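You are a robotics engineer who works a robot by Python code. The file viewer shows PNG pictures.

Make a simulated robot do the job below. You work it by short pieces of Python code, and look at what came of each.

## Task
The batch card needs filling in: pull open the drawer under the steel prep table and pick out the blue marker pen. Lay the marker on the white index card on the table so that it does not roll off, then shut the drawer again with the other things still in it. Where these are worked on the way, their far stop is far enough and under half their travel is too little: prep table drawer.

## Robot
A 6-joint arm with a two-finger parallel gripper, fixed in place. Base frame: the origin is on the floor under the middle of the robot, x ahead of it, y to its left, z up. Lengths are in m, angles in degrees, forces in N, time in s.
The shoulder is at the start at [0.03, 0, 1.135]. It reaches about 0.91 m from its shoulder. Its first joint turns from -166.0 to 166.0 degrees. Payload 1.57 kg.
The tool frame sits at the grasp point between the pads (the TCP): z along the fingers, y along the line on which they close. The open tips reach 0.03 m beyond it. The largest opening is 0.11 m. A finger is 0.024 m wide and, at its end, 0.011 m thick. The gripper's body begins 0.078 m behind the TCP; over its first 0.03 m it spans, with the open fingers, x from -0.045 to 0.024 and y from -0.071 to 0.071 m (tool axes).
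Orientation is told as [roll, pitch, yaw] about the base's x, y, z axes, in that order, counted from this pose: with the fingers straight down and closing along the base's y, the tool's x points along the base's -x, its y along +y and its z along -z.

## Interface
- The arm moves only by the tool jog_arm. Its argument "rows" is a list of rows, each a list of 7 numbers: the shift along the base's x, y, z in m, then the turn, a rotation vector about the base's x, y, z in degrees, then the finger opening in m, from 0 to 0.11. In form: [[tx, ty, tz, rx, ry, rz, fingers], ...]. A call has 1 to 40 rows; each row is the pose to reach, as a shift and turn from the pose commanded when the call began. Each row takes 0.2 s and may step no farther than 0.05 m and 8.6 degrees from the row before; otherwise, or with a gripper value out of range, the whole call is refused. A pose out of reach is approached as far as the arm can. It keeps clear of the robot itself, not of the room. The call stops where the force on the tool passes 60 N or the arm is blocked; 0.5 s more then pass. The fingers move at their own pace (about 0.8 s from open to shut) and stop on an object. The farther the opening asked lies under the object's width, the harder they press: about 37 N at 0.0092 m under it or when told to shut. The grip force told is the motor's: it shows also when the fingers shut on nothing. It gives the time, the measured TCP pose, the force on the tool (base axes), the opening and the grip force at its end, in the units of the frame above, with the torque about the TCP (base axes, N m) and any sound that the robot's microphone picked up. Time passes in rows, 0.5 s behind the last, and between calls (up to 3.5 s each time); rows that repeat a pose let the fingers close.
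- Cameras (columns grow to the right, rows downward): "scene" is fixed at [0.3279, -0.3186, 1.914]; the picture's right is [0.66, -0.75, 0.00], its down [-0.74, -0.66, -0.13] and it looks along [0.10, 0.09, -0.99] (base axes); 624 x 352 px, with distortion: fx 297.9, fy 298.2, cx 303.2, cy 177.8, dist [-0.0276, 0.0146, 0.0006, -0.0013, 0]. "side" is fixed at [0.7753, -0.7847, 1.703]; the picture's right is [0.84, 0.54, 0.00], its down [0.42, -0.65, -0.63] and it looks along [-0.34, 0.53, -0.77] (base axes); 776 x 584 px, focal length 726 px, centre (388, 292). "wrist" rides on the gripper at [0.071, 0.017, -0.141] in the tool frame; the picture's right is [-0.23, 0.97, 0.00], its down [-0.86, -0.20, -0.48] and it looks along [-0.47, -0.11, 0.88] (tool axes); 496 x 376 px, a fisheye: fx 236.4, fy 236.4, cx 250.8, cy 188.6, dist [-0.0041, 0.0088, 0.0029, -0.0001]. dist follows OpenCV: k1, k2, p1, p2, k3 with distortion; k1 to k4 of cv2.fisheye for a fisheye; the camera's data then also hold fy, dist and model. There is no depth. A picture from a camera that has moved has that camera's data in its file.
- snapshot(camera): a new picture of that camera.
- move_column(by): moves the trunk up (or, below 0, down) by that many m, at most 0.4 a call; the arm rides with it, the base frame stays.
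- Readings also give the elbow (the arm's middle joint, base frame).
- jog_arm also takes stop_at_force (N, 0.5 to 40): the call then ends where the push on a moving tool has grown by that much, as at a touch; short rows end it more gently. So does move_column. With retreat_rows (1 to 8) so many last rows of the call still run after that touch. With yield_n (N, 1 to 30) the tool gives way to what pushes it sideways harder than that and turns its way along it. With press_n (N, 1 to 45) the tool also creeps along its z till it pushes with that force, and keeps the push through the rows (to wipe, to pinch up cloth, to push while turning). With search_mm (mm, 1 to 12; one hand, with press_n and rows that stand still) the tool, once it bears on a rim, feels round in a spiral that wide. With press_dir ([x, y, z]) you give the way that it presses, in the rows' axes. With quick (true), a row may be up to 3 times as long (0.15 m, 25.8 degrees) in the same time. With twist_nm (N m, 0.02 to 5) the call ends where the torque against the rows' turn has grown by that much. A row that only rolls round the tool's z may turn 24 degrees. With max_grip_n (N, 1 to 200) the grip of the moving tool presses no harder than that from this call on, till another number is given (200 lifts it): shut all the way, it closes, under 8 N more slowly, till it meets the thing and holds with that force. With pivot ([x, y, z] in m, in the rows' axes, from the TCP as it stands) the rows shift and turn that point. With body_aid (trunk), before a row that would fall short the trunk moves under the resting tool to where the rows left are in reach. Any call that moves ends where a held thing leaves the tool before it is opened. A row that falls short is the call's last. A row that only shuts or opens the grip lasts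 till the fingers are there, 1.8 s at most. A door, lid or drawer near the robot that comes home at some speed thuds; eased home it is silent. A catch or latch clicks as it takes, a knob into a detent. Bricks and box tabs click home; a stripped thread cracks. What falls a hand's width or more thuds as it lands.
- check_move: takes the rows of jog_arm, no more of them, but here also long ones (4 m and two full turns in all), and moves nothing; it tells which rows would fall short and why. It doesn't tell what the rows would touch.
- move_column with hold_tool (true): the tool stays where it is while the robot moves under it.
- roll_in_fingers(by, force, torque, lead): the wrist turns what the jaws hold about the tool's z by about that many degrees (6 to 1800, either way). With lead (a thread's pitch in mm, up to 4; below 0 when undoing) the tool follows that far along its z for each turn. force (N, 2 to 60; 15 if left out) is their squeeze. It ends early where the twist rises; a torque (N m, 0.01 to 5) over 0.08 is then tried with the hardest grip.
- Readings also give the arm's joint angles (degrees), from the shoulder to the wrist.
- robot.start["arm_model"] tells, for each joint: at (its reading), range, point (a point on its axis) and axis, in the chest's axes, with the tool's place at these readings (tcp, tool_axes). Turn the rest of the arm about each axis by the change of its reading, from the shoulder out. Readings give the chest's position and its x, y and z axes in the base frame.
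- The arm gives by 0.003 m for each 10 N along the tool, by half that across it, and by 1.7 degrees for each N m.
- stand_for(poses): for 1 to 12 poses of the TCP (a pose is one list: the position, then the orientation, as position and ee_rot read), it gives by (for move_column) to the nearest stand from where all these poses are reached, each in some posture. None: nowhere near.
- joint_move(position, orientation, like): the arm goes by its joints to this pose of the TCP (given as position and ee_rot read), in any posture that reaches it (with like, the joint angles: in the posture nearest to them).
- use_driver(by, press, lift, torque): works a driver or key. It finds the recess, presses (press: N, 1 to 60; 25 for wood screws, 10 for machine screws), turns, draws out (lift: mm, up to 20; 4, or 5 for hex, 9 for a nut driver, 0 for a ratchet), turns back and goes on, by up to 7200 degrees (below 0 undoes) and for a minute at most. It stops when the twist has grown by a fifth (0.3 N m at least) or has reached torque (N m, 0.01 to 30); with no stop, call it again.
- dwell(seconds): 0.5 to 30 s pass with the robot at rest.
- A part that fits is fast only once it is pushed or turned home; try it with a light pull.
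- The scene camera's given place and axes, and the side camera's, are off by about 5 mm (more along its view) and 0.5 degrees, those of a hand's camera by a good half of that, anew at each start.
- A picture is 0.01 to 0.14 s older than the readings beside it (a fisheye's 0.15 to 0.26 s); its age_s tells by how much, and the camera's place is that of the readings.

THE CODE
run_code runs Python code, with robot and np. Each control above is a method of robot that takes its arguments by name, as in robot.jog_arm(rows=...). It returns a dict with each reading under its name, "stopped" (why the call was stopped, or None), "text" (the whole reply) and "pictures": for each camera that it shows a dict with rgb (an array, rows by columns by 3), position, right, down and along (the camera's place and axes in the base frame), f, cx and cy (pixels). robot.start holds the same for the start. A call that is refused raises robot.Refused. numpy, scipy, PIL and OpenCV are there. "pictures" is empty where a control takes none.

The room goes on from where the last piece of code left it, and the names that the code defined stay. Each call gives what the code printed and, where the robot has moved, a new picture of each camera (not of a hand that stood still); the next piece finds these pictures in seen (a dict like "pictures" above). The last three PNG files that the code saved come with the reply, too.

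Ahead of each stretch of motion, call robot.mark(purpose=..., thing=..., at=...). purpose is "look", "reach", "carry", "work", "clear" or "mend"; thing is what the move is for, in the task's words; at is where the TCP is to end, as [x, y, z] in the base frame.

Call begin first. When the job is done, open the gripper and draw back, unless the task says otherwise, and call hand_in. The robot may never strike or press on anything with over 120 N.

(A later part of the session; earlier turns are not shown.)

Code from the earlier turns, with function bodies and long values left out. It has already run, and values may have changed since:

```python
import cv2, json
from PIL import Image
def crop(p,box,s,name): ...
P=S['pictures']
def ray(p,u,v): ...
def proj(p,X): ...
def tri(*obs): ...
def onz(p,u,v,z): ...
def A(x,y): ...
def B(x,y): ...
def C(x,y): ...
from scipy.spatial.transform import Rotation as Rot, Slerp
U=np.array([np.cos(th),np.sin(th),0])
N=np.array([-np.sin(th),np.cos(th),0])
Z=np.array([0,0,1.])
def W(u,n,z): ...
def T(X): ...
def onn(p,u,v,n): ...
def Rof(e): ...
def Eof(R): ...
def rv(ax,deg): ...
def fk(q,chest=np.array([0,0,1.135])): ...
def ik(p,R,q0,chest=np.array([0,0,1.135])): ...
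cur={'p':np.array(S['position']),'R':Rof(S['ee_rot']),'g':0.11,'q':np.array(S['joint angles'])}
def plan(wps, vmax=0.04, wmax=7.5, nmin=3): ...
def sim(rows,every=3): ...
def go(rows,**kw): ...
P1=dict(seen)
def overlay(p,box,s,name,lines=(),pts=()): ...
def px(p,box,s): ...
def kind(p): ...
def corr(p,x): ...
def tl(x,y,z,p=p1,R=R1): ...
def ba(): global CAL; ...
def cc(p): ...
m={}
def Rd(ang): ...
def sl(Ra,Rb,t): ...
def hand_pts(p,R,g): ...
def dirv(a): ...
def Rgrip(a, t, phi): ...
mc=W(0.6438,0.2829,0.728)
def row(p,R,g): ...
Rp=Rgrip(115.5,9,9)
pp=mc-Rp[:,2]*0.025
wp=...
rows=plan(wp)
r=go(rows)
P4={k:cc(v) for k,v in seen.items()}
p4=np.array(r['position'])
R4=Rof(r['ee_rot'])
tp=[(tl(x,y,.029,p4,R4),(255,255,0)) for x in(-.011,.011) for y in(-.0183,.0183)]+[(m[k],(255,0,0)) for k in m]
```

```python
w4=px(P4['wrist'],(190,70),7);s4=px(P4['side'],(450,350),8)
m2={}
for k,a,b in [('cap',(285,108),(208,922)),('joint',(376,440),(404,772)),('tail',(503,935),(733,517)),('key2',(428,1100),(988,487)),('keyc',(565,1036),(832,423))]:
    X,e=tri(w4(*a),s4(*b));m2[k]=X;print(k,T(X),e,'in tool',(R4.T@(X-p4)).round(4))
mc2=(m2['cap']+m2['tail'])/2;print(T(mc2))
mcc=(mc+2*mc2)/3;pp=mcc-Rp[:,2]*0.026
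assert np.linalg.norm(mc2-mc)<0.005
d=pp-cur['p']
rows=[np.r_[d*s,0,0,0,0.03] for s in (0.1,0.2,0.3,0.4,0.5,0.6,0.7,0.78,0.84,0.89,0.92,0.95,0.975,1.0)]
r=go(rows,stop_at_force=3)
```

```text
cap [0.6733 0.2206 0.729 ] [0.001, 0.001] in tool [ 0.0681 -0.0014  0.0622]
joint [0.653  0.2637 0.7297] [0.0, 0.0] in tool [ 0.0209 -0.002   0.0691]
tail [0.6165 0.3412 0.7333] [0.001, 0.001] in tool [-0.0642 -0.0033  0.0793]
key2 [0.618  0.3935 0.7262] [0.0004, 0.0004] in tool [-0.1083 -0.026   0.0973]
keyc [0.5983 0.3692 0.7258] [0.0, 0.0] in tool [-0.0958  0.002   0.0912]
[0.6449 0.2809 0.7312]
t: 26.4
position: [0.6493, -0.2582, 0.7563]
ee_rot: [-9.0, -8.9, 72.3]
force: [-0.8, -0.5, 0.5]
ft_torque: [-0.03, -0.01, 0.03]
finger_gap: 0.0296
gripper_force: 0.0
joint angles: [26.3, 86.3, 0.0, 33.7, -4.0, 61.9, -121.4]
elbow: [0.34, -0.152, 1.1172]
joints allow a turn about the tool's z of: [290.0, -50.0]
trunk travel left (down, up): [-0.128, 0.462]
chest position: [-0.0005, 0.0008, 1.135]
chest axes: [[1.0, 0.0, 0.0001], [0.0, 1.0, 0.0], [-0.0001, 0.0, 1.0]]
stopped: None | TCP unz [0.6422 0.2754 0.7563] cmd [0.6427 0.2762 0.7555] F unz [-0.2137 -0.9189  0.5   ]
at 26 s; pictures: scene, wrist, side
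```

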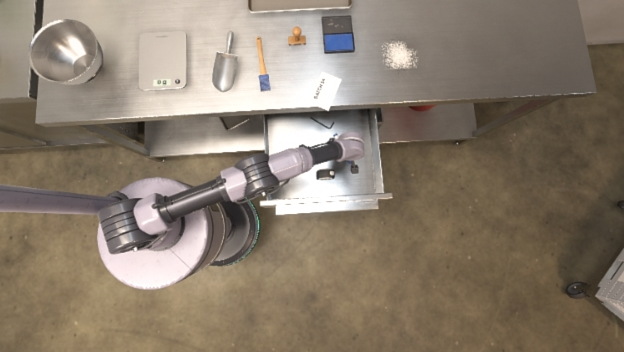

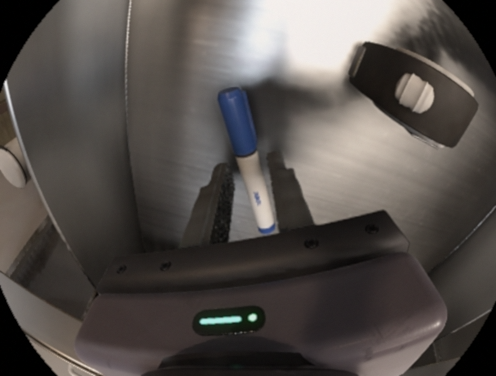

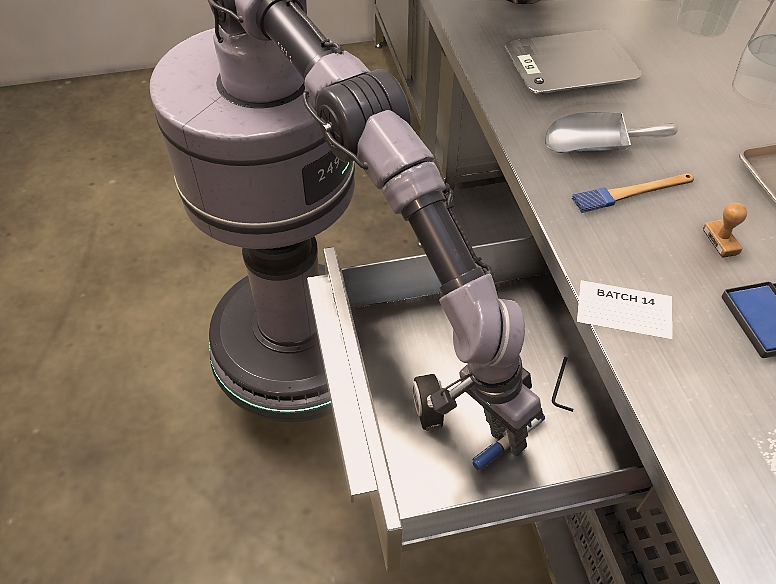

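```python
P5={k:cc(v) for k,v in seen.items()};p5=np.array(r['position']);R5=Rof(r['ee_rot'])
tp=[(tl(x,y,.029,p5,R5),(255,255,0)) for x in(-.011,.011) for y in(-.0148,.0148)]+[(m[k],(255,0,0)) for k in m]+[(m2[k],(0,255,0)) for k in m2]
overlay(P5['wrist'],(190,75,320,245),7,'a.png',pts=tp)
overlay(P5['side'],(460,390,570,480),10,'b.png',pts=tp)
print((R5.T@(mc-p5)).round(4),(R5.T@(mc2-p5)).round(4))
```

```text
[-0.0015 -0.0003  0.0293] [ 0.0003 -0.0009  0.0259]
at 26 s; pictures: a.png, b.png
```

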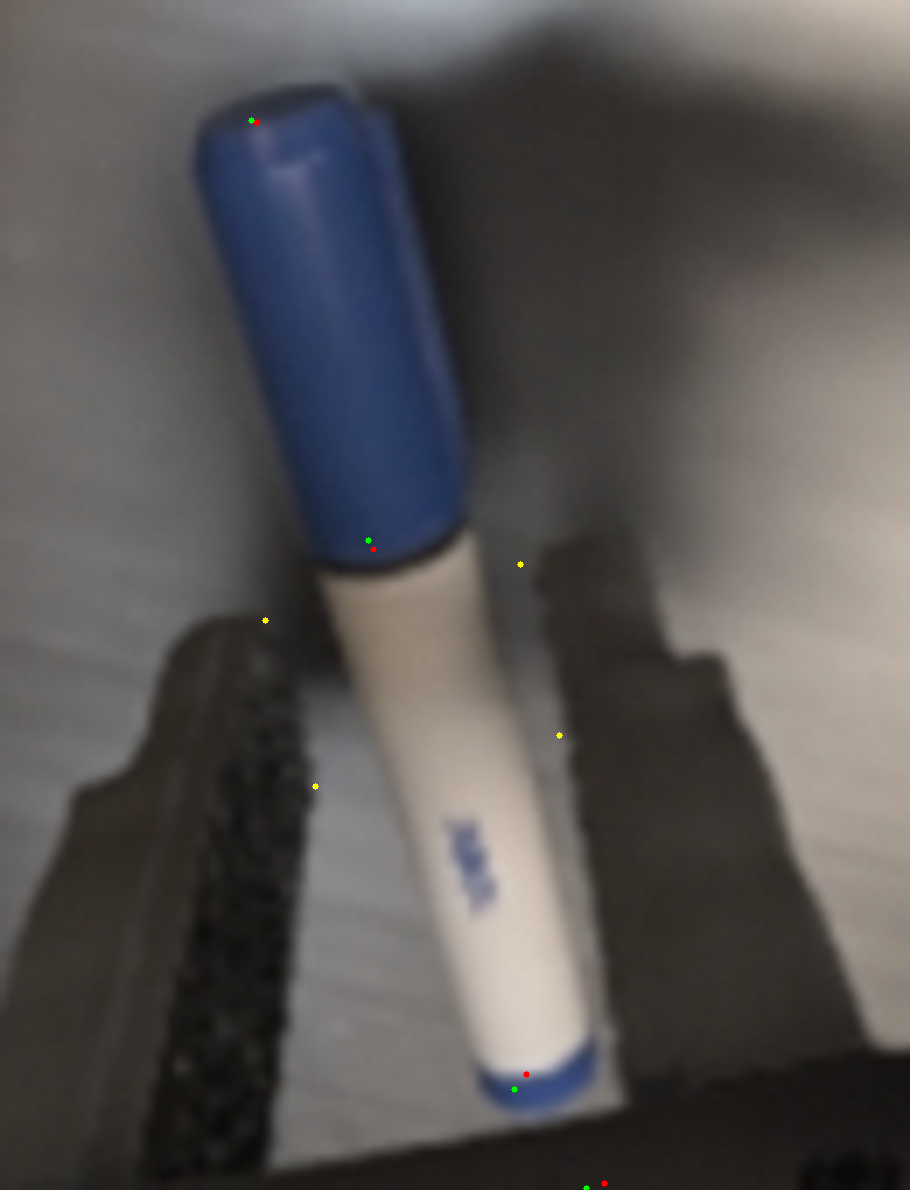

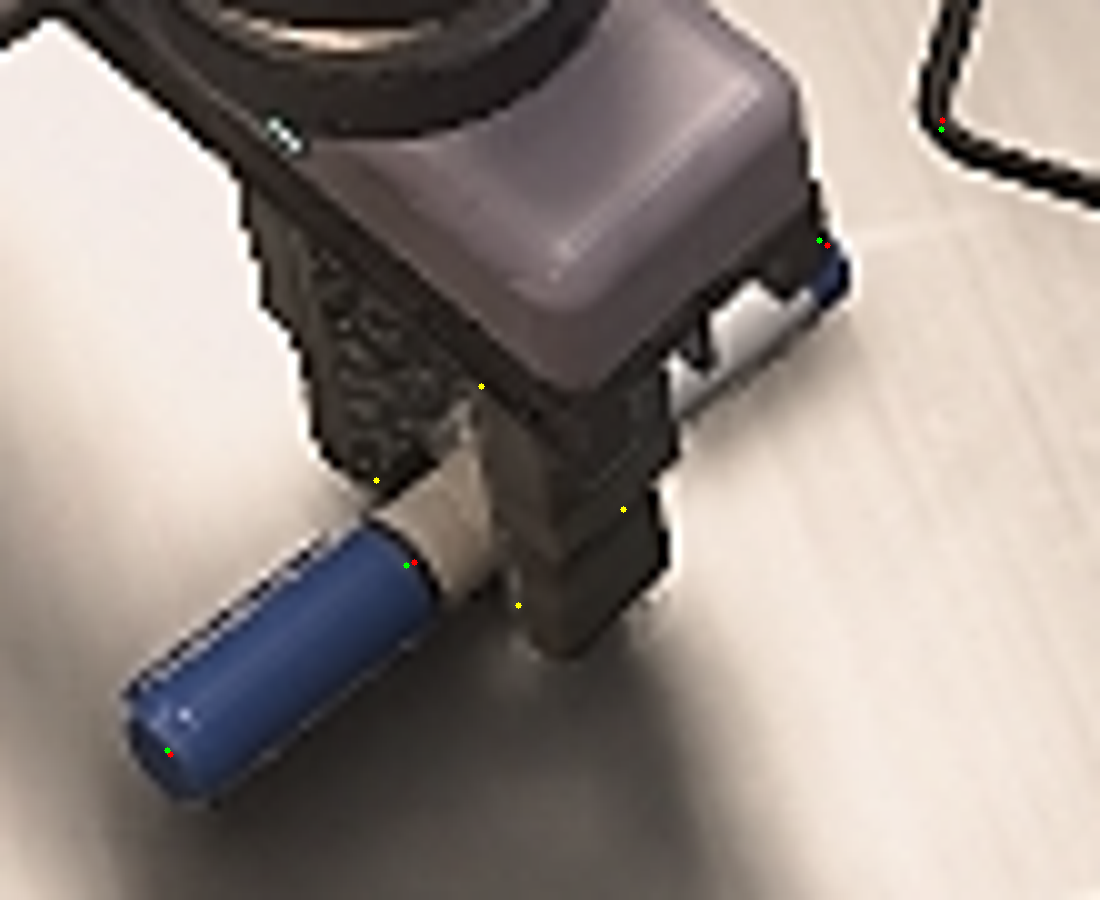

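```python
r=go([np.r_[Rp[:,2]*0.001*k,0,0,0,0.03] for k in range(1,6)],stop_at_force=2)
r=go([[0,0,0,0,0,0,0]],max_grip_n=20)
pg=np.array(r['position']);Rg=Rof(r['ee_rot'])
```

```text
t: 27.8
position: [0.6505, -0.2591, 0.754]
ee_rot: [-9.0, -8.9, 72.3]
force: [0.7, 0.4, -0.2]
ft_torque: [0.02, 0.0, 0.0]
finger_gap: 0.0296
gripper_force: 0.5
joint angles: [26.3, 87.2, 0.0, 32.1, -4.4, 62.6, -121.5]
elbow: [0.3382, -0.1519, 1.1171]
joints allow a turn about the tool's z of: [290.0, -50.0]
trunk travel left (down, up): [-0.128, 0.462]
chest position: [-0.0004, 0.0008, 1.135]
chest axes: [[1.0, 0.0, 0.0], [0.0, 1.0, 0.0], [0.0, 0.0, 1.0]]
stopped in row 4: the force on the tool changed by as much as was asked; the commanded pose now lies on the row's line, as far along as the tool got
stopped: stopped in row 4: the force on the tool changed by as much as was asked; the commanded pose now lies on the row's line, as far along as the tool got | TCP unz [0.6437 0.2756 0.754 ] cmd [0.6437 0.2756 0.754 ] F unz [ 0.2135  0.7774 -0.2   ]
t: 28.9
position: [0.6506, -0.2591, 0.754]
ee_rot: [-9.0, -8.9, 72.3]
force: [-0.2, 0.5, -0.1]
mean force: [0.01, 0.32, 0.01]
ft_torque: [-0.01, 0.01, -0.04]
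finger_gap: 0.0157
gripper_force: 18.0
joint angles: [26.3, 87.2, 0.0, 32.1, -4.4, 62.6, -121.5]
elbow: [0.3382, -0.1519, 1.1171]
joints allow a turn about the tool's z of: [290.0, -50.0]
trunk travel left (down, up): [-0.128, 0.462]
chest position: [-0.0004, 0.0008, 1.135]
chest axes: [[1.0, 0.0, 0.0], [0.0, 1.0, 0.0], [0.0, 0.0, 1.0]]
stopped: None | TCP unz [0.6437 0.2757 0.754 ] cmd [0.6437 0.2756 0.754 ] F unz [-0.4946  0.213  -0.1   ]
at 29 s; pictures: scene, wrist, side
```

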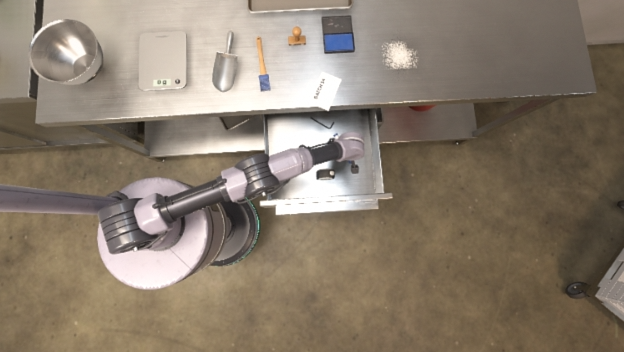

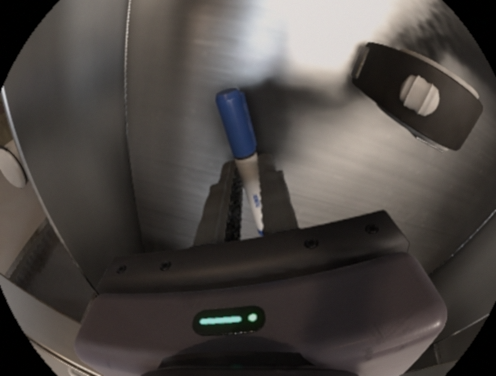

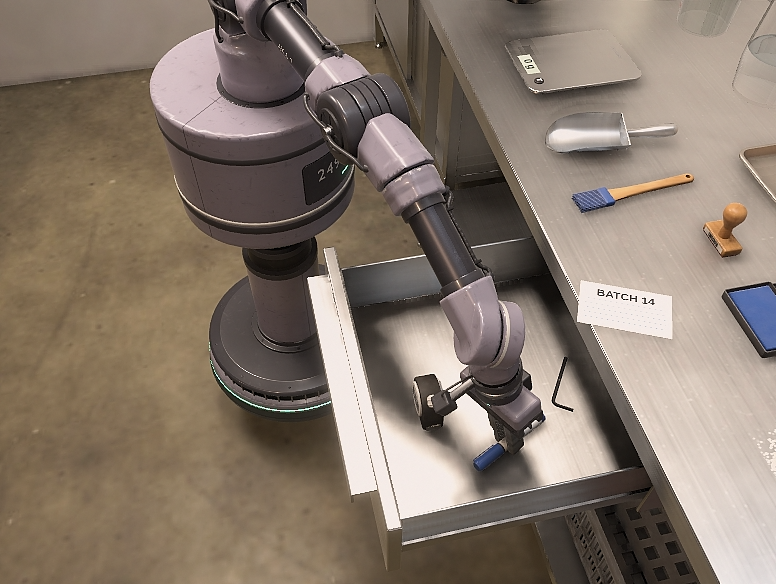

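```python
Pg={k:cc(v) for k,v in seen.items()}
Rp_=cur['R'].copy();Rc=rv(Z,64-115.5)@Rp_
pc=W(0.571,0.457,0.9115)-Rc[:,2]*0.026
wp=[(W(0.632,0.268,0.85),rv(Z,-10)@Rp_,0),(W(0.607,0.292,0.968),rv(Z,-28)@Rp_,0),(W(0.578,0.39,0.982),rv(Z,-45)@Rp_,0),(pc+Z*0.02,Rc,0)]
rows=plan(wp,vmax=0.03)
sim(rows);print(robot.check_move(rows=rows.tolist())['text'])
tail=Rg.T@(m['tail']-pg)
TT=np.array([T(cur['p']+w[:3]+Rot.from_rotvec(w[3:6],degrees=True).as_matrix()@cur['R']@tail) for w in rows]);print(TT)
assert all((t[1]<0.36) or (t[2]>0.925) for t in TT)
robot.mark(purpose='carry',thing='blue marker pen',at=pc.tolist())
r=go(rows)
```

```text
0 [0.6428 0.2739 0.7634] [  26.   85.    0.   35.   -4.   62. -121.] 0.0 wrist [0.6253 0.2238 1.0005] 0.0
3 [0.6338 0.2681 0.8377] [  26.   70.    0.   52.   -3.   57. -112.] 0.0 wrist [0.6097 0.2207 1.0748] 0.0
6 [0.6187 0.2772 0.9318] [ 24.  57.   0.  61.  -8.  59. -96.] 0.0 wrist [0.5855 0.2357 1.1689] 0.0
9 [0.5978 0.3143 0.975 ] [ 19.  52.   0.  63. -13.  61. -75.] 0.0 wrist [0.5558 0.2817 1.2121] 0.0
12 [0.575  0.4035 0.9806] [ 10.  58.   0.  51. -22.  69. -52.] 0.0 wrist [0.5268 0.3812 1.2177] 0.0
15 [0.5657 0.4551 0.9569] [  5.  67.   0.  37. -26.  76. -45.] 0.0 wrist [0.5157 0.4369 1.194 ] 0.0
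every row is in reach
[[0.6145 0.343  0.7367]
 [0.6147 0.3411 0.7554]
 [0.6149 0.34   0.7833]
 [0.615  0.3403 0.811 ]
 [0.6151 0.3417 0.8397]
 [0.615  0.3457 0.8728]
 [0.6146 0.3518 0.9051]
 [0.6141 0.3594 0.9303]
 [0.6132 0.3683 0.9425]
 [0.6115 0.3876 0.9483]
 [0.6093 0.4162 0.9526]
 [0.6069 0.4464 0.955 ]
 [0.6048 0.472  0.9539]
 [0.6029 0.4964 0.9446]
 [0.6017 0.5126 0.9353]
 [0.6011 0.5207 0.9302]]
t: 32.6
position: [0.7213, -0.0751, 0.9573]
ee_rot: [-9.0, -8.9, 20.5]
force: [1.1, 0.8, 0.0]
ft_torque: [0.05, -0.02, 0.0]
finger_gap: 0.0157
gripper_force: 17.6
joint angles: [4.6, 66.9, 0.0, 37.1, -26.1, 75.8, -44.1]
elbow: [0.3609, -0.028, 1.2353]
joints allow a turn about the tool's z of: [210.0, -120.0]
trunk travel left (down, up): [-0.128, 0.462]
chest position: [-0.0006, 0.0007, 1.135]
chest axes: [[1.0, 0.0, 0.0002], [0.0, 1.0, 0.0001], [-0.0002, -0.0001, 1.0]]
stopped: None | TCP unz [0.5639 0.4559 0.9573] cmd [0.5657 0.4551 0.9569] F unz [0.2145 1.3431 0.    ]
at 33 s; pictures: scene, wrist, side
```

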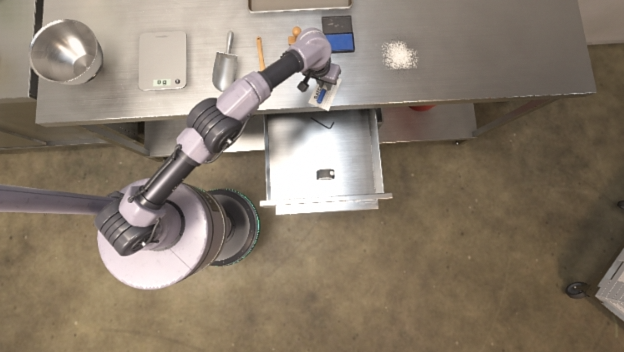

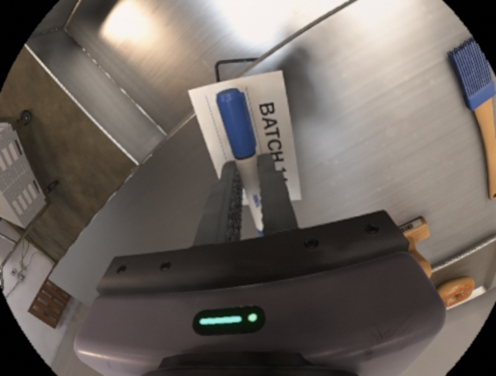

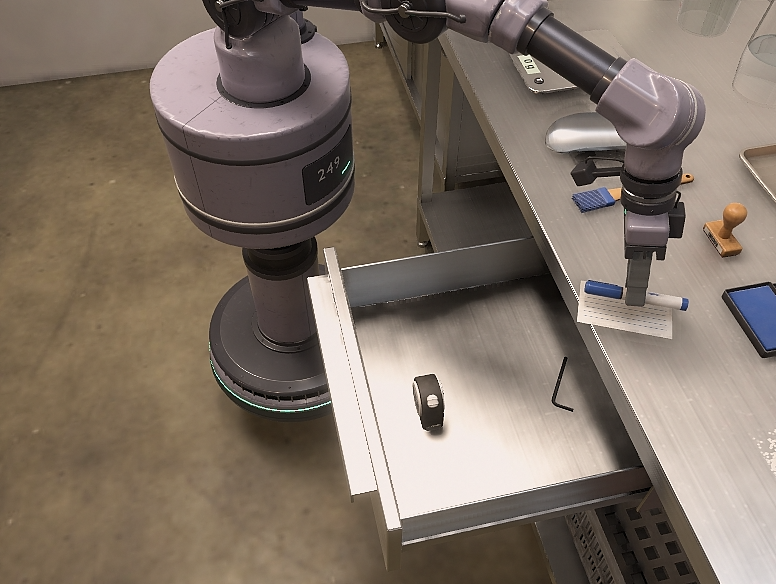

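```python
w6=cc(seen['wrist'])
print([T(tri((w6,*a),(cc(P1['side']),*b))[0]) for a,b in [((188.5,90),(576.8,321.5)),((282,70),(580.6,280)),((301,199),(671.7,296))]])
rows=[[0,0,-s,0,0,0,0] for s in (0.004,0.008,0.012,0.015,0.017,0.018,0.019,0.020,0.021,0.022,0.023,0.024,0.025,0.026,0.027,0.028)]
r=go(rows,stop_at_force=2)
```

```text
[array([0.5752, 0.3796, 0.9011]), array([0.5057, 0.4136, 0.9013]), array([0.5629, 0.5284, 0.9026])]
t: 35.1
position: [0.722, -0.076, 0.9371]
ee_rot: [-9.0, -8.9, 20.6]
force: [-0.5, -0.5, 0.2]
ft_torque: [0.0, 0.0, 0.02]
finger_gap: 0.0157
gripper_force: 18.3
joint angles: [4.7, 68.2, 0.0, 38.0, -25.3, 73.0, -43.0]
elbow: [0.3605, -0.0274, 1.2277]
joints allow a turn about the tool's z of: [210.0, -130.0]
trunk travel left (down, up): [-0.128, 0.462]
chest position: [-0.0004, 0.0008, 1.135]
chest axes: [[1.0, 0.0, 0.0], [0.0, 1.0, 0.0], [0.0, 0.0, 1.0]]
stopped in row 10: the force on the tool changed by as much as was asked; the commanded pose now lies on the row's line, as far along as the tool got
stopped: stopped in row 10: the force on the tool changed by as much as was asked; the commanded pose now lies on the row's line, as far along as the tool got | TCP unz [0.5651 0.4558 0.9371] cmd [0.5651 0.4558 0.9371] F unz [-0.0012 -0.7071  0.2   ]
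at 35 s; pictures: scene, wrist, side
```

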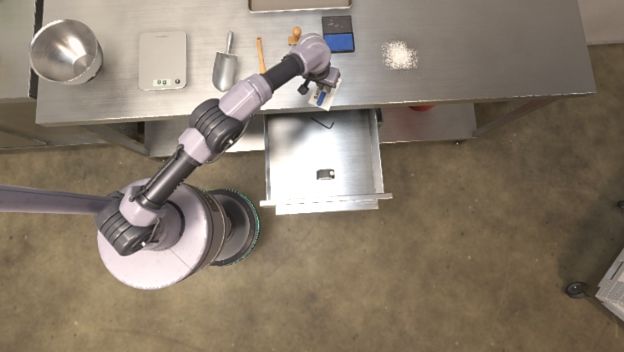

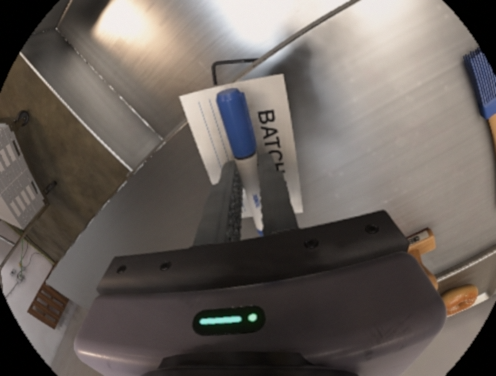

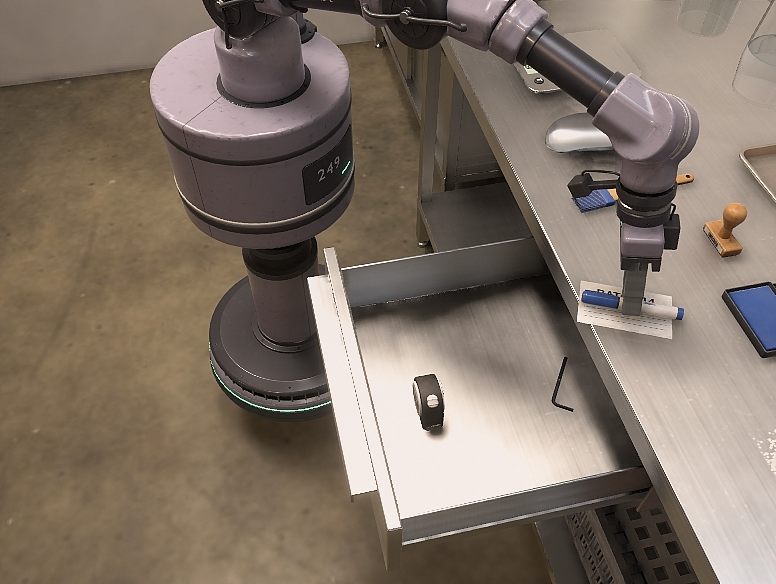

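```python
robot.mark(purpose='clear',thing='blue marker pen',at=(cur['p']-cur['R'][:,2]*0.045).tolist())
r=go([[0,0,0,0,0,0,0.027]])
crop(robot.snapshot(camera='wrist')['pictures']['wrist'],(160,50,340,250),5,'a.png')
```

```text
t: 35.8
position: [0.722, -0.076, 0.9371]
ee_rot: [-9.0, -8.9, 20.6]
force: [-0.8, 0.2, 0.4]
mean force: [-0.25, 0.23, 0.16]
ft_torque: [0.01, 0.01, 0.0]
finger_gap: 0.0267
gripper_force: 0.0
joint angles: [4.7, 68.2, 0.0, 38.1, -25.3, 73.0, -43.0]
elbow: [0.3605, -0.0274, 1.2277]
joints allow a turn about the tool's z of: [210.0, -130.0]
trunk travel left (down, up): [-0.128, 0.462]
chest position: [-0.0004, 0.0008, 1.135]
chest axes: [[1.0, 0.0, 0.0], [0.0, 1.0, 0.0], [0.0, 0.0, 1.0]]
stopped: None | TCP unz [0.5651 0.4558 0.9371] cmd [0.5651 0.4558 0.9371] F unz [-0.7078 -0.423   0.4   ]
at 36 s; pictures: scene, wrist, side, a.png
```

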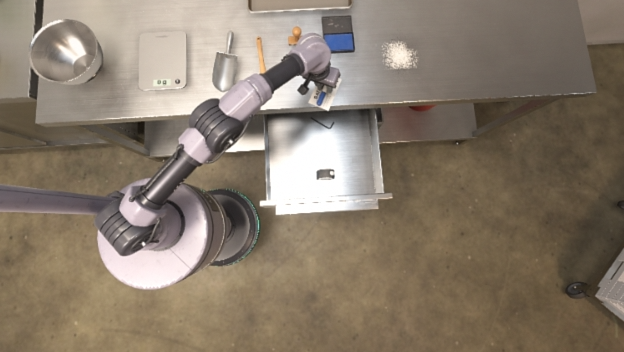

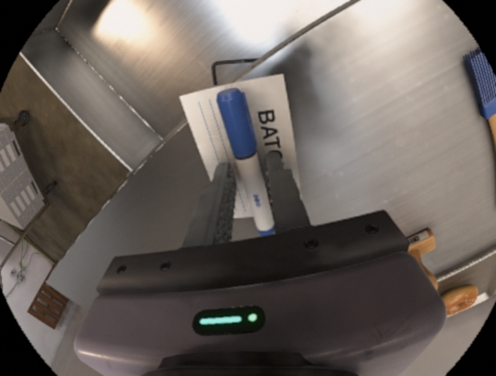

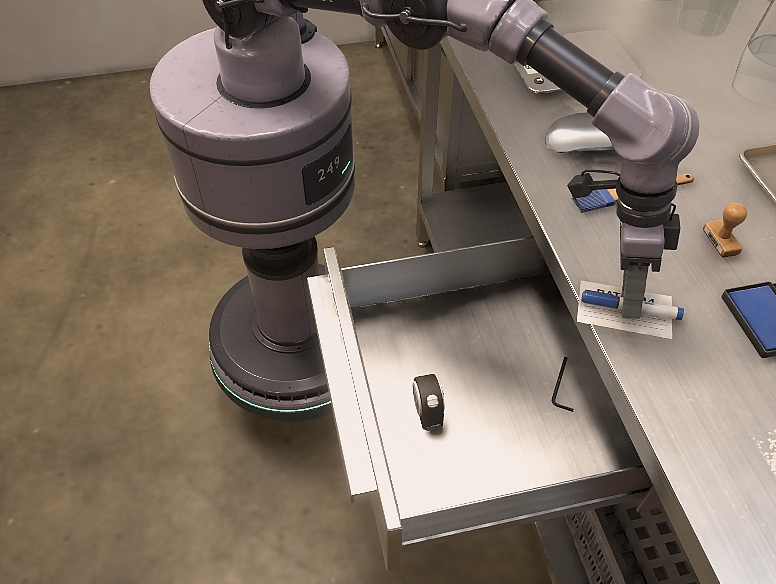

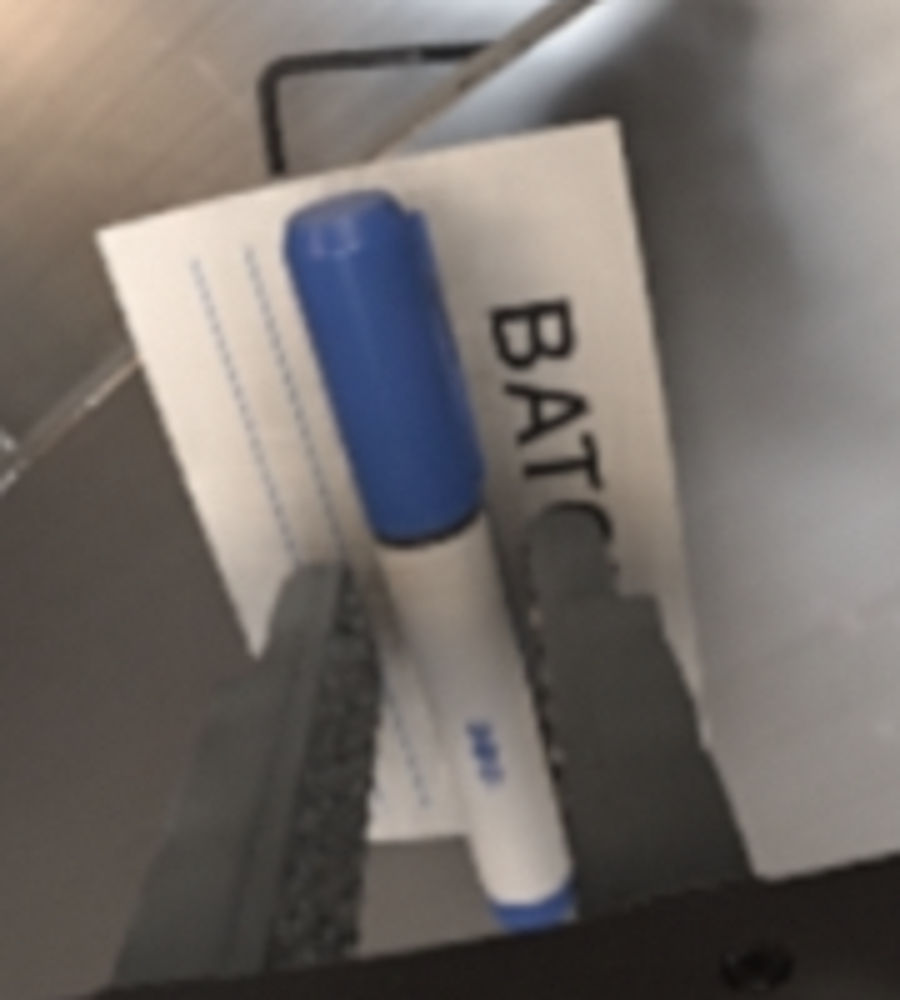

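```python
Rc_=cur['R'].copy()
r=go(plan([(cur['p']-Rc_[:,2]*0.045,Rc_,0.027)],vmax=0.025))
Rpush=rv(U,40)@Rd(270)
wp=[(W(0.545,0.33,0.985),sl(Rc_,Rpush,.25),0.027),(W(0.532,0.08,0.94),sl(Rc_,Rpush,.85),0.027),(W(0.53,-0.012,0.90),Rpush,0.027),(W(0.53,-0.02,0.853),Rpush,0.027)]
rows=plan(wp,vmax=0.035)
sim(rows);ck=robot.check_move(rows=rows.tolist()+[row(W(0.53,0.35,0.853),Rpush,0.027)])['text'];print(ck)
ok=True
for i,rw in enumerate(rows):
    H=hand_pts(cur['p']+rw[:3],Rot.from_rotvec(rw[3:6],degrees=True).as_matrix()@cur['R'],rw[6])
    print(i,'nmax',H[:,1].max(),'zmin',H[:,2].min());ok&=bool(H[:,2].min()>0.868 or H[:,1].max()<0.02)
assert ok and 'every row' in ck
robot.mark(purpose='reach',thing='prep table drawer',at=W(0.53,-0.02,0.853).tolist())
r=go(rows)
```

```text
t: 37.0
position: [0.7124, -0.0717, 0.9813]
ee_rot: [-9.0, -8.9, 20.6]
force: [0.7, 0.1, 0.3]
ft_torque: [0.03, 0.0, -0.02]
finger_gap: 0.0267
gripper_force: 0.1
joint angles: [4.4, 61.9, 0.0, 42.9, -25.8, 74.7, -43.4]
elbow: [0.35, -0.0236, 1.2628]
joints allow a turn about the tool's z of: [210.0, -130.0]
trunk travel left (down, up): [-0.128, 0.462]
chest position: [-0.0005, 0.0008, 1.135]
chest axes: [[1.0, 0.0, 0.0001], [0.0, 1.0, 0.0], [-0.0001, 0.0, 1.0]]
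stopped: None | TCP unz [0.5552 0.4521 0.9813] cmd [0.5558 0.4525 0.981 ] F unz [0.4253 0.5649 0.3   ]
0 [0.5547 0.4415 0.982 ] [  5.  59.   0.  48. -24.  71. -44.] 0.0 wrist [0.505  0.4202 1.2189] 0.027
3 [0.5468 0.3543 0.985 ] [ 14.  45.   0.  76.  -7.  51. -57.] 0.0 wrist [0.5012 0.3053 1.2186] 0.027
6 [0.5403 0.2564 0.9798] [ 27.  38.   0.  92.  16.  44. -89.] 0.0 wrist [0.5034 0.1732 1.2051] 0.027
9 [0.535  0.1588 0.9607] [  43.   40.    0.   97.   29.   52. -124.] 0.0 wrist [0.5117 0.0411 1.1721] 0.027
12 [0.5315 0.0629 0.9354] [  56.   47.    0.   92.   26.   66. -147.] 0.0 wrist [ 0.5224 -0.0802  1.1316] 0.027
15 [ 0.53   -0.0157  0.8887] [  66.   57.    0.   81.   20.   76. -159.] 0.0 wrist [ 0.53   -0.1719  1.0749] 0.027
17 [ 0.53  -0.02   0.853] [  66.   62.    0.   79.   21.   74. -160.] 0.0 wrist [ 0.53   -0.1762  1.0392] 0.027
every row is in reach
0 nmax 0.5054 zmin 0.947
1 nmax 0.4804 zmin 0.9485
2 nmax 0.4429 zmin 0.9498
3 nmax 0.4051 zmin 0.9504
4 nmax 0.3671 zmin 0.9506
5 nmax 0.3284 zmin 0.9492
6 nmax 0.2891 zmin 0.946
7 nmax 0.252 zmin 0.9412
8 nmax 0.2198 zmin 0.9352
9 nmax 0.1876 zmin 0.9282
10 nmax 0.1557 zmin 0.9205
11 nmax 0.1242 zmin 0.9124
12 nmax 0.0917 zmin 0.904
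13 nmax 0.0548 zmin 0.8935
14 nmax 0.025 zmin 0.8792
15 nmax 0.0128 zmin 0.858
16 nmax 0.009 zmin 0.8351
17 nmax 0.0085 zmin 0.8223
t: 41.1
position: [0.3608, -0.3875, 0.8541]
ee_rot: [-0.1, -39.9, 45.1]
force: [-0.2, -0.2, 0.4]
ft_torque: [-0.04, -0.03, -0.04]
finger_gap: 0.0267
gripper_force: 0.1
joint angles: [66.2, 61.8, 0.0, 79.7, 21.4, 74.3, -160.0]
elbow: [0.1571, -0.29, 1.2664]
joints allow a turn about the tool's z of: [330.0, -10.0]
trunk travel left (down, up): [-0.128, 0.462]
chest position: [-0.0005, 0.0008, 1.135]
chest axes: [[1.0, 0.0, 0.0001], [0.0, 1.0, 0.0], [-0.0001, 0.0, 1.0]]
stopped: None | TCP unz [ 0.5291 -0.0198  0.8541] cmd [ 0.53  -0.02   0.853] F unz [-0.0005 -0.2828  0.4   ]
at 41 s; pictures: scene, wrist, side
```

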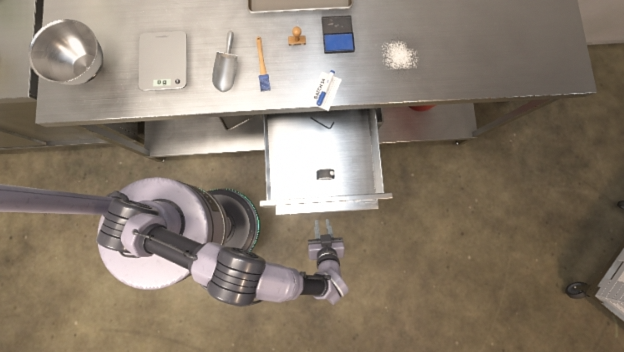

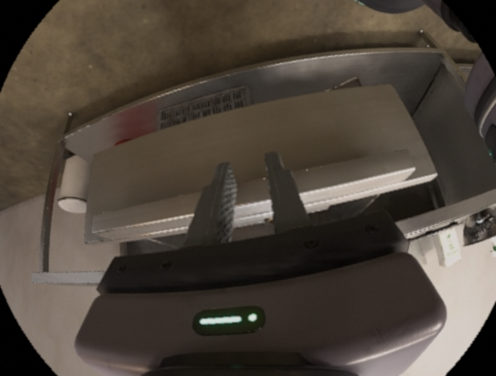

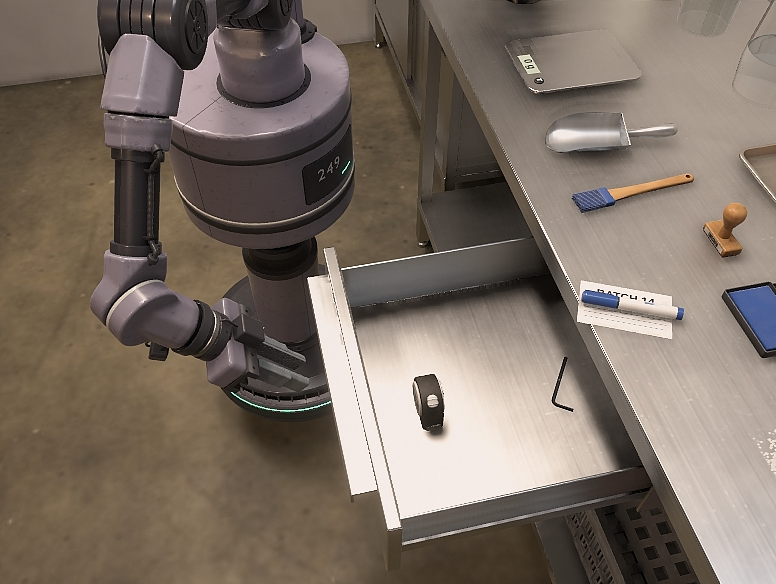

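```python
robot.mark(purpose='work',thing='prep table drawer',at=W(0.53,0.343,0.853).tolist())
st=np.array([.006]*5+[.009,.012,.015]+[.018]*13+[.014,.010,.007,.005]);s=np.cumsum(st);print(s[-1])
r=go([np.r_[N*x,0,0,0,0.027] for x in s])
if not r['stopped'] and np.linalg.norm(r['force'])<12:
    s=np.cumsum([.004]*4+[.002]*12)
    r=go([np.r_[N*x,0,0,0,0.027] for x in s],stop_at_force=9)
```

```text
0.336
t: 46.5
position: [0.5974, -0.1514, 0.8554]
ee_rot: [0.1, -39.7, 44.9]
force: [-2.9, -2.7, 0.2]
ft_torque: [-0.06, 0.08, -0.06]
finger_gap: 0.0265
gripper_force: 0.1
joint angles: [29.5, 59.4, 0.0, 85.2, 50.2, 50.6, -139.1]
elbow: [0.3018, -0.1549, 1.2797]
joints allow a turn about the tool's z of: [310.0, -30.0]
trunk travel left (down, up): [-0.128, 0.462]
chest position: [-0.0006, 0.0006, 1.135]
chest axes: [[1.0, 0.0, 0.0002], [0.0, 1.0, 0.0002], [-0.0002, -0.0002, 1.0]]
stopped: None | TCP unz [0.53   0.3144 0.8554] cmd [0.53  0.316 0.853] F unz [-0.1483 -3.9595  0.2   ]
t: 49.3
position: [0.6154, -0.132, 0.8542]
ee_rot: [0.1, -39.6, 45.0]
force: [-2.3, -2.0, -1.2]
ft_torque: [-0.03, 0.05, 0.03]
finger_gap: 0.0266
gripper_force: 0.2
joint angles: [27.0, 60.3, 0.0, 83.1, 50.6, 49.6, -136.1]
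elbow: [0.3133, -0.1389, 1.2738]
joints allow a turn about the tool's z of: [310.0, -30.0]
trunk travel left (down, up): [-0.128, 0.462]
chest position: [-0.0005, 0.0007, 1.135]
chest axes: [[1.0, 0.0, 0.0001], [0.0, 1.0, 0.0001], [-0.0001, -0.0001, 1.0]]
heard: click
stopped in row 11: the force on the tool changed by as much as was asked; the commanded pose now lies on the row's line, as far along as the tool got
stopped: stopped in row 11: the force on the tool changed by as much as was asked; the commanded pose now lies on the row's line, as far along as the tool got | TCP unz [0.5291 0.3409 0.8542] cmd [0.5291 0.3409 0.8542] F unz [-0.2174 -3.0402 -1.2   ]
at 49 s; pictures: scene, wrist, side
```

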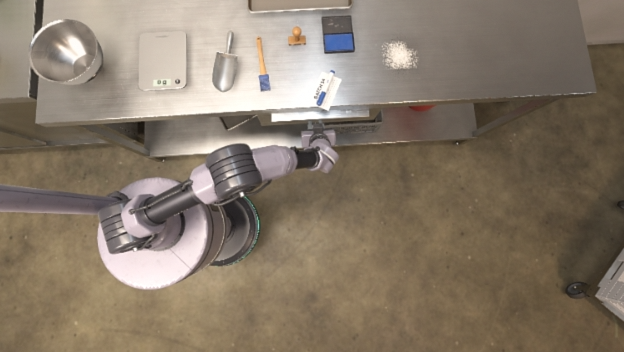

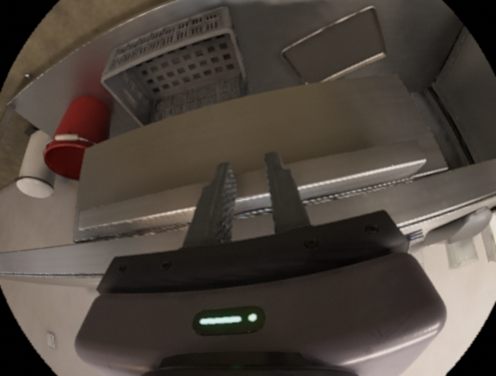

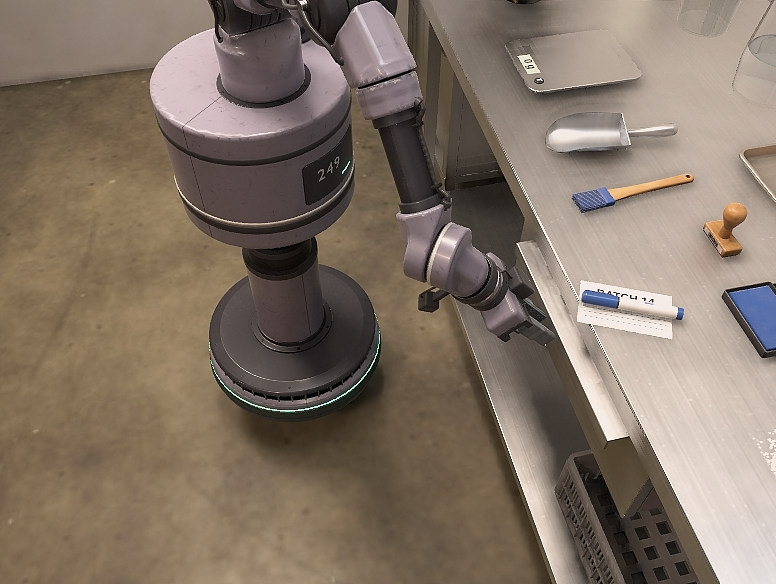

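```python
def shift(a,b,box):
    f=lambda p:cv2.cvtColor(p['rgb'],cv2.COLOR_RGB2GRAY)[box[1]:box[3],box[0]:box[2]].astype(np.float32)
    wm=np.eye(2,3,dtype=np.float32);c,wm=cv2.findTransformECC(f(a),f(b),wm,cv2.MOTION_TRANSLATION);return wm[:,2],c
sh,c=shift(P['side'],seen['side'],(592,425,618,452));print('pull corner shift px',sh,c)
assert np.abs(sh).max()<1
before=seen['side']
robot.mark(purpose='clear',thing='prep table drawer',at=W(0.52,0.22,0.95).tolist())
r=go(plan([(W(0.528,0.305,0.868),cur['R'],0.027),(W(0.52,0.22,0.95),cur['R'],0.11)],vmax=0.025),max_grip_n=200)
sd=robot.snapshot(camera='side')['pictures']['side']
print('pull',shift(P['side'],sd,(592,425,618,452)),'marker',shift(before,sd,(585,275,695,345)))
box=(500,160,776,530)
Image.fromarray(np.hstack([np.array(Image.fromarray(p['rgb']).crop(box).resize((828,1110),Image.BICUBIC)) for p in (P['side'],sd)])).save('a.png')
```

```text
pull corner shift px [0.07766265 0.01234805] 0.997831775114703
t: 51.6
position: [0.5236, -0.2105, 0.9494]
ee_rot: [0.3, -40.2, 44.5]
force: [0.0, 0.8, 0.1]
ft_torque: [0.02, 0.02, -0.01]
finger_gap: 0.11
gripper_force: 0.1
joint angles: [40.1, 44.8, 0.0, 94.9, 38.6, 60.6, -140.9]
elbow: [0.2334, -0.1705, 1.3531]
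joints allow a turn about the tool's z of: [310.0, -30.0]
trunk travel left (down, up): [-0.128, 0.462]
chest position: [-0.0003, 0.0008, 1.135]
chest axes: [[1.0, 0.0, -0.0001], [0.0, 1.0, 0.0], [0.0001, 0.0, 1.0]]
stopped: None | TCP unz [0.5195 0.2205 0.9494] cmd [0.52 0.22 0.95] F unz [-0.5647  0.5667  0.1   ]
pull (array([0.06093308, 0.03744749], dtype=float32), 0.9981712251506487) marker (array([-0.02864999,  0.01194292], dtype=float32), 0.9967056809661986)
at 52 s; pictures: scene, wrist, side, a.png
```

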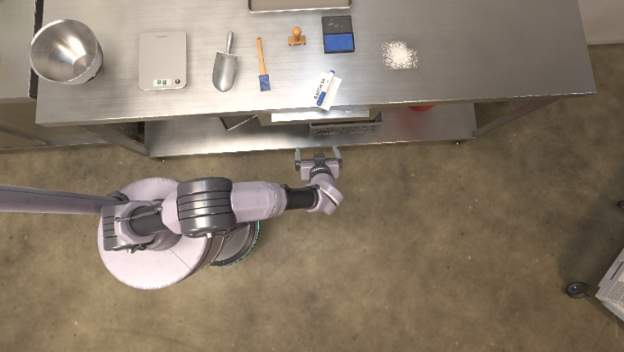

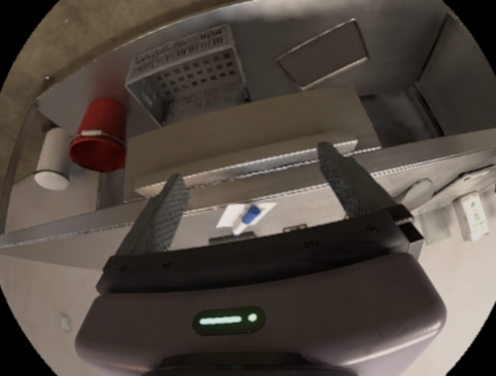

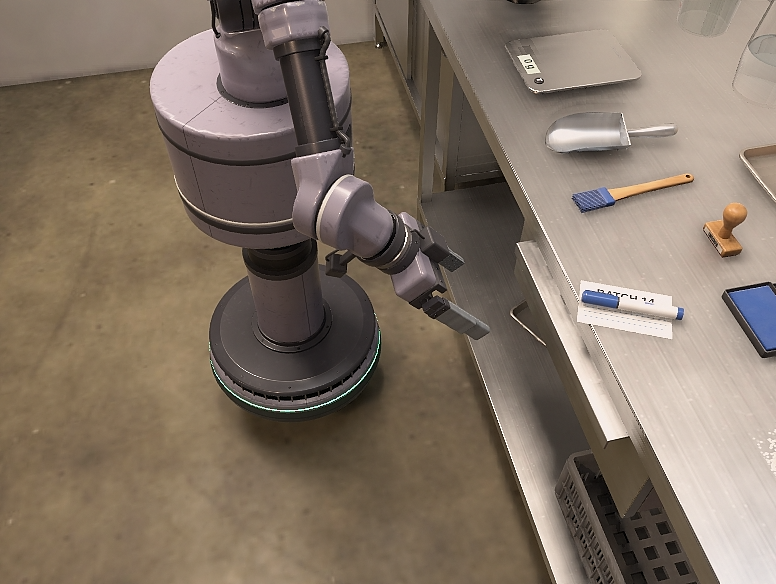

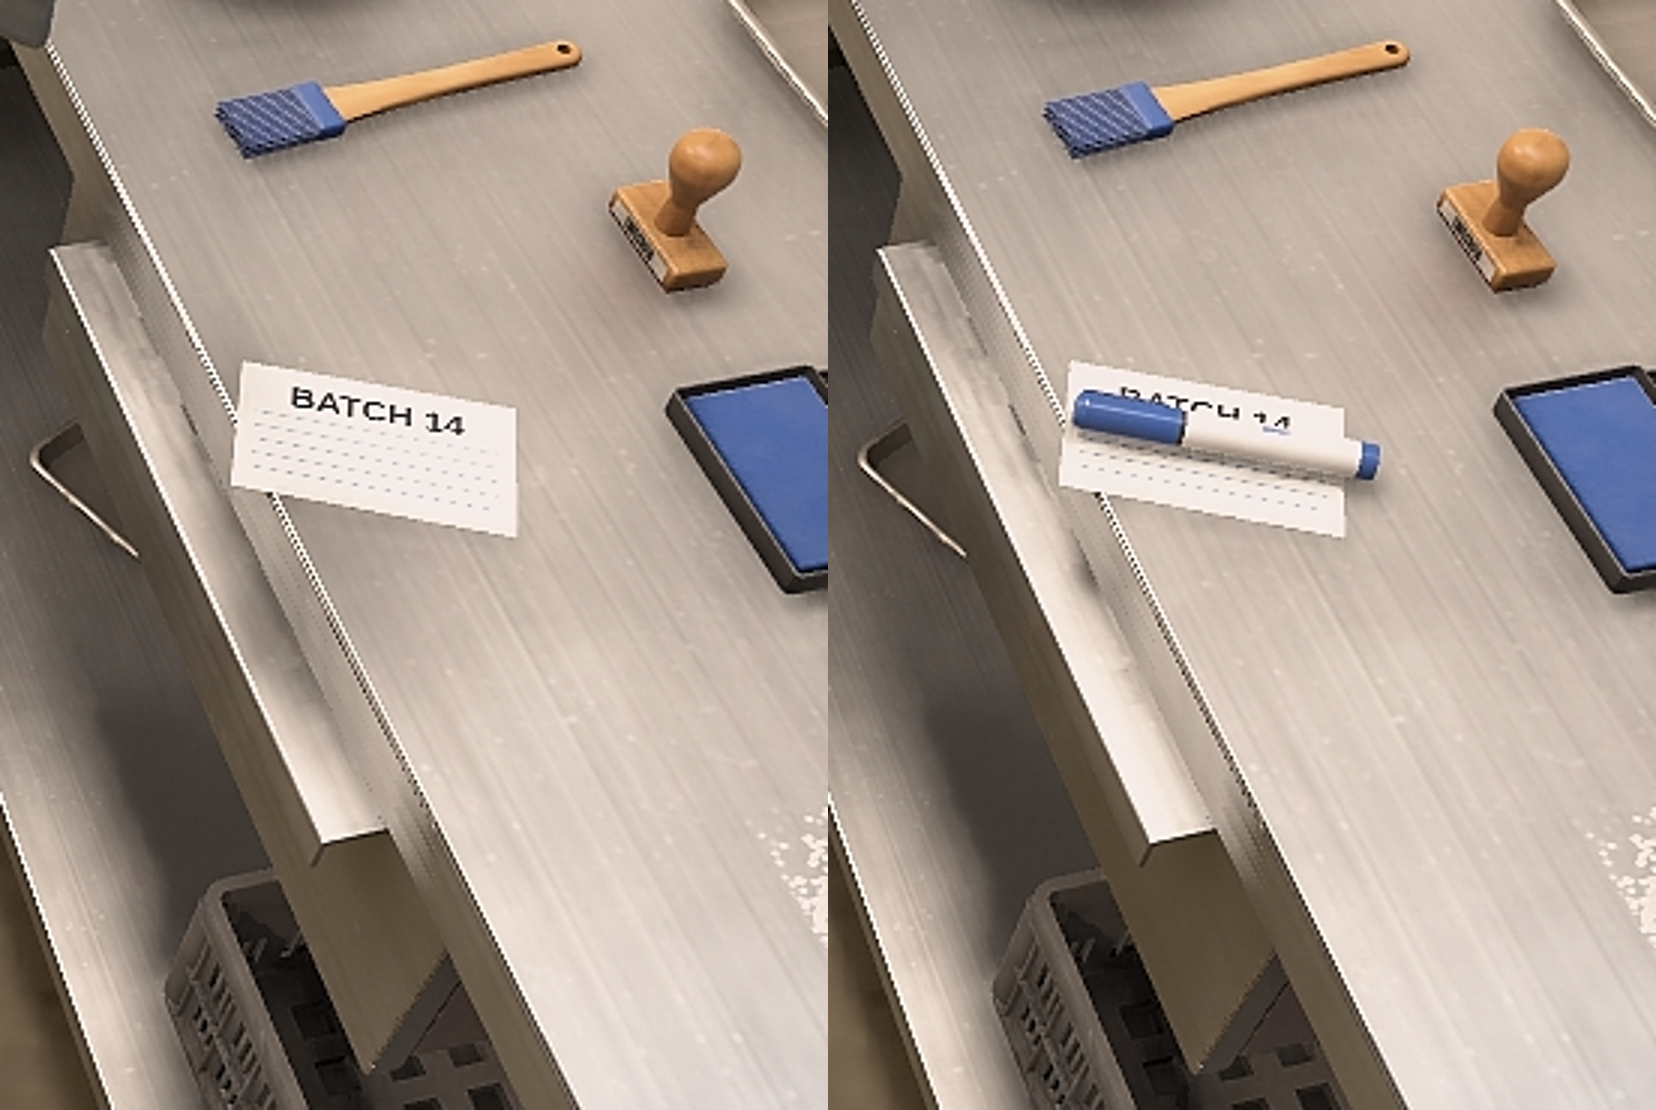

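Request:
hand_in()

```text
Handed in.
```

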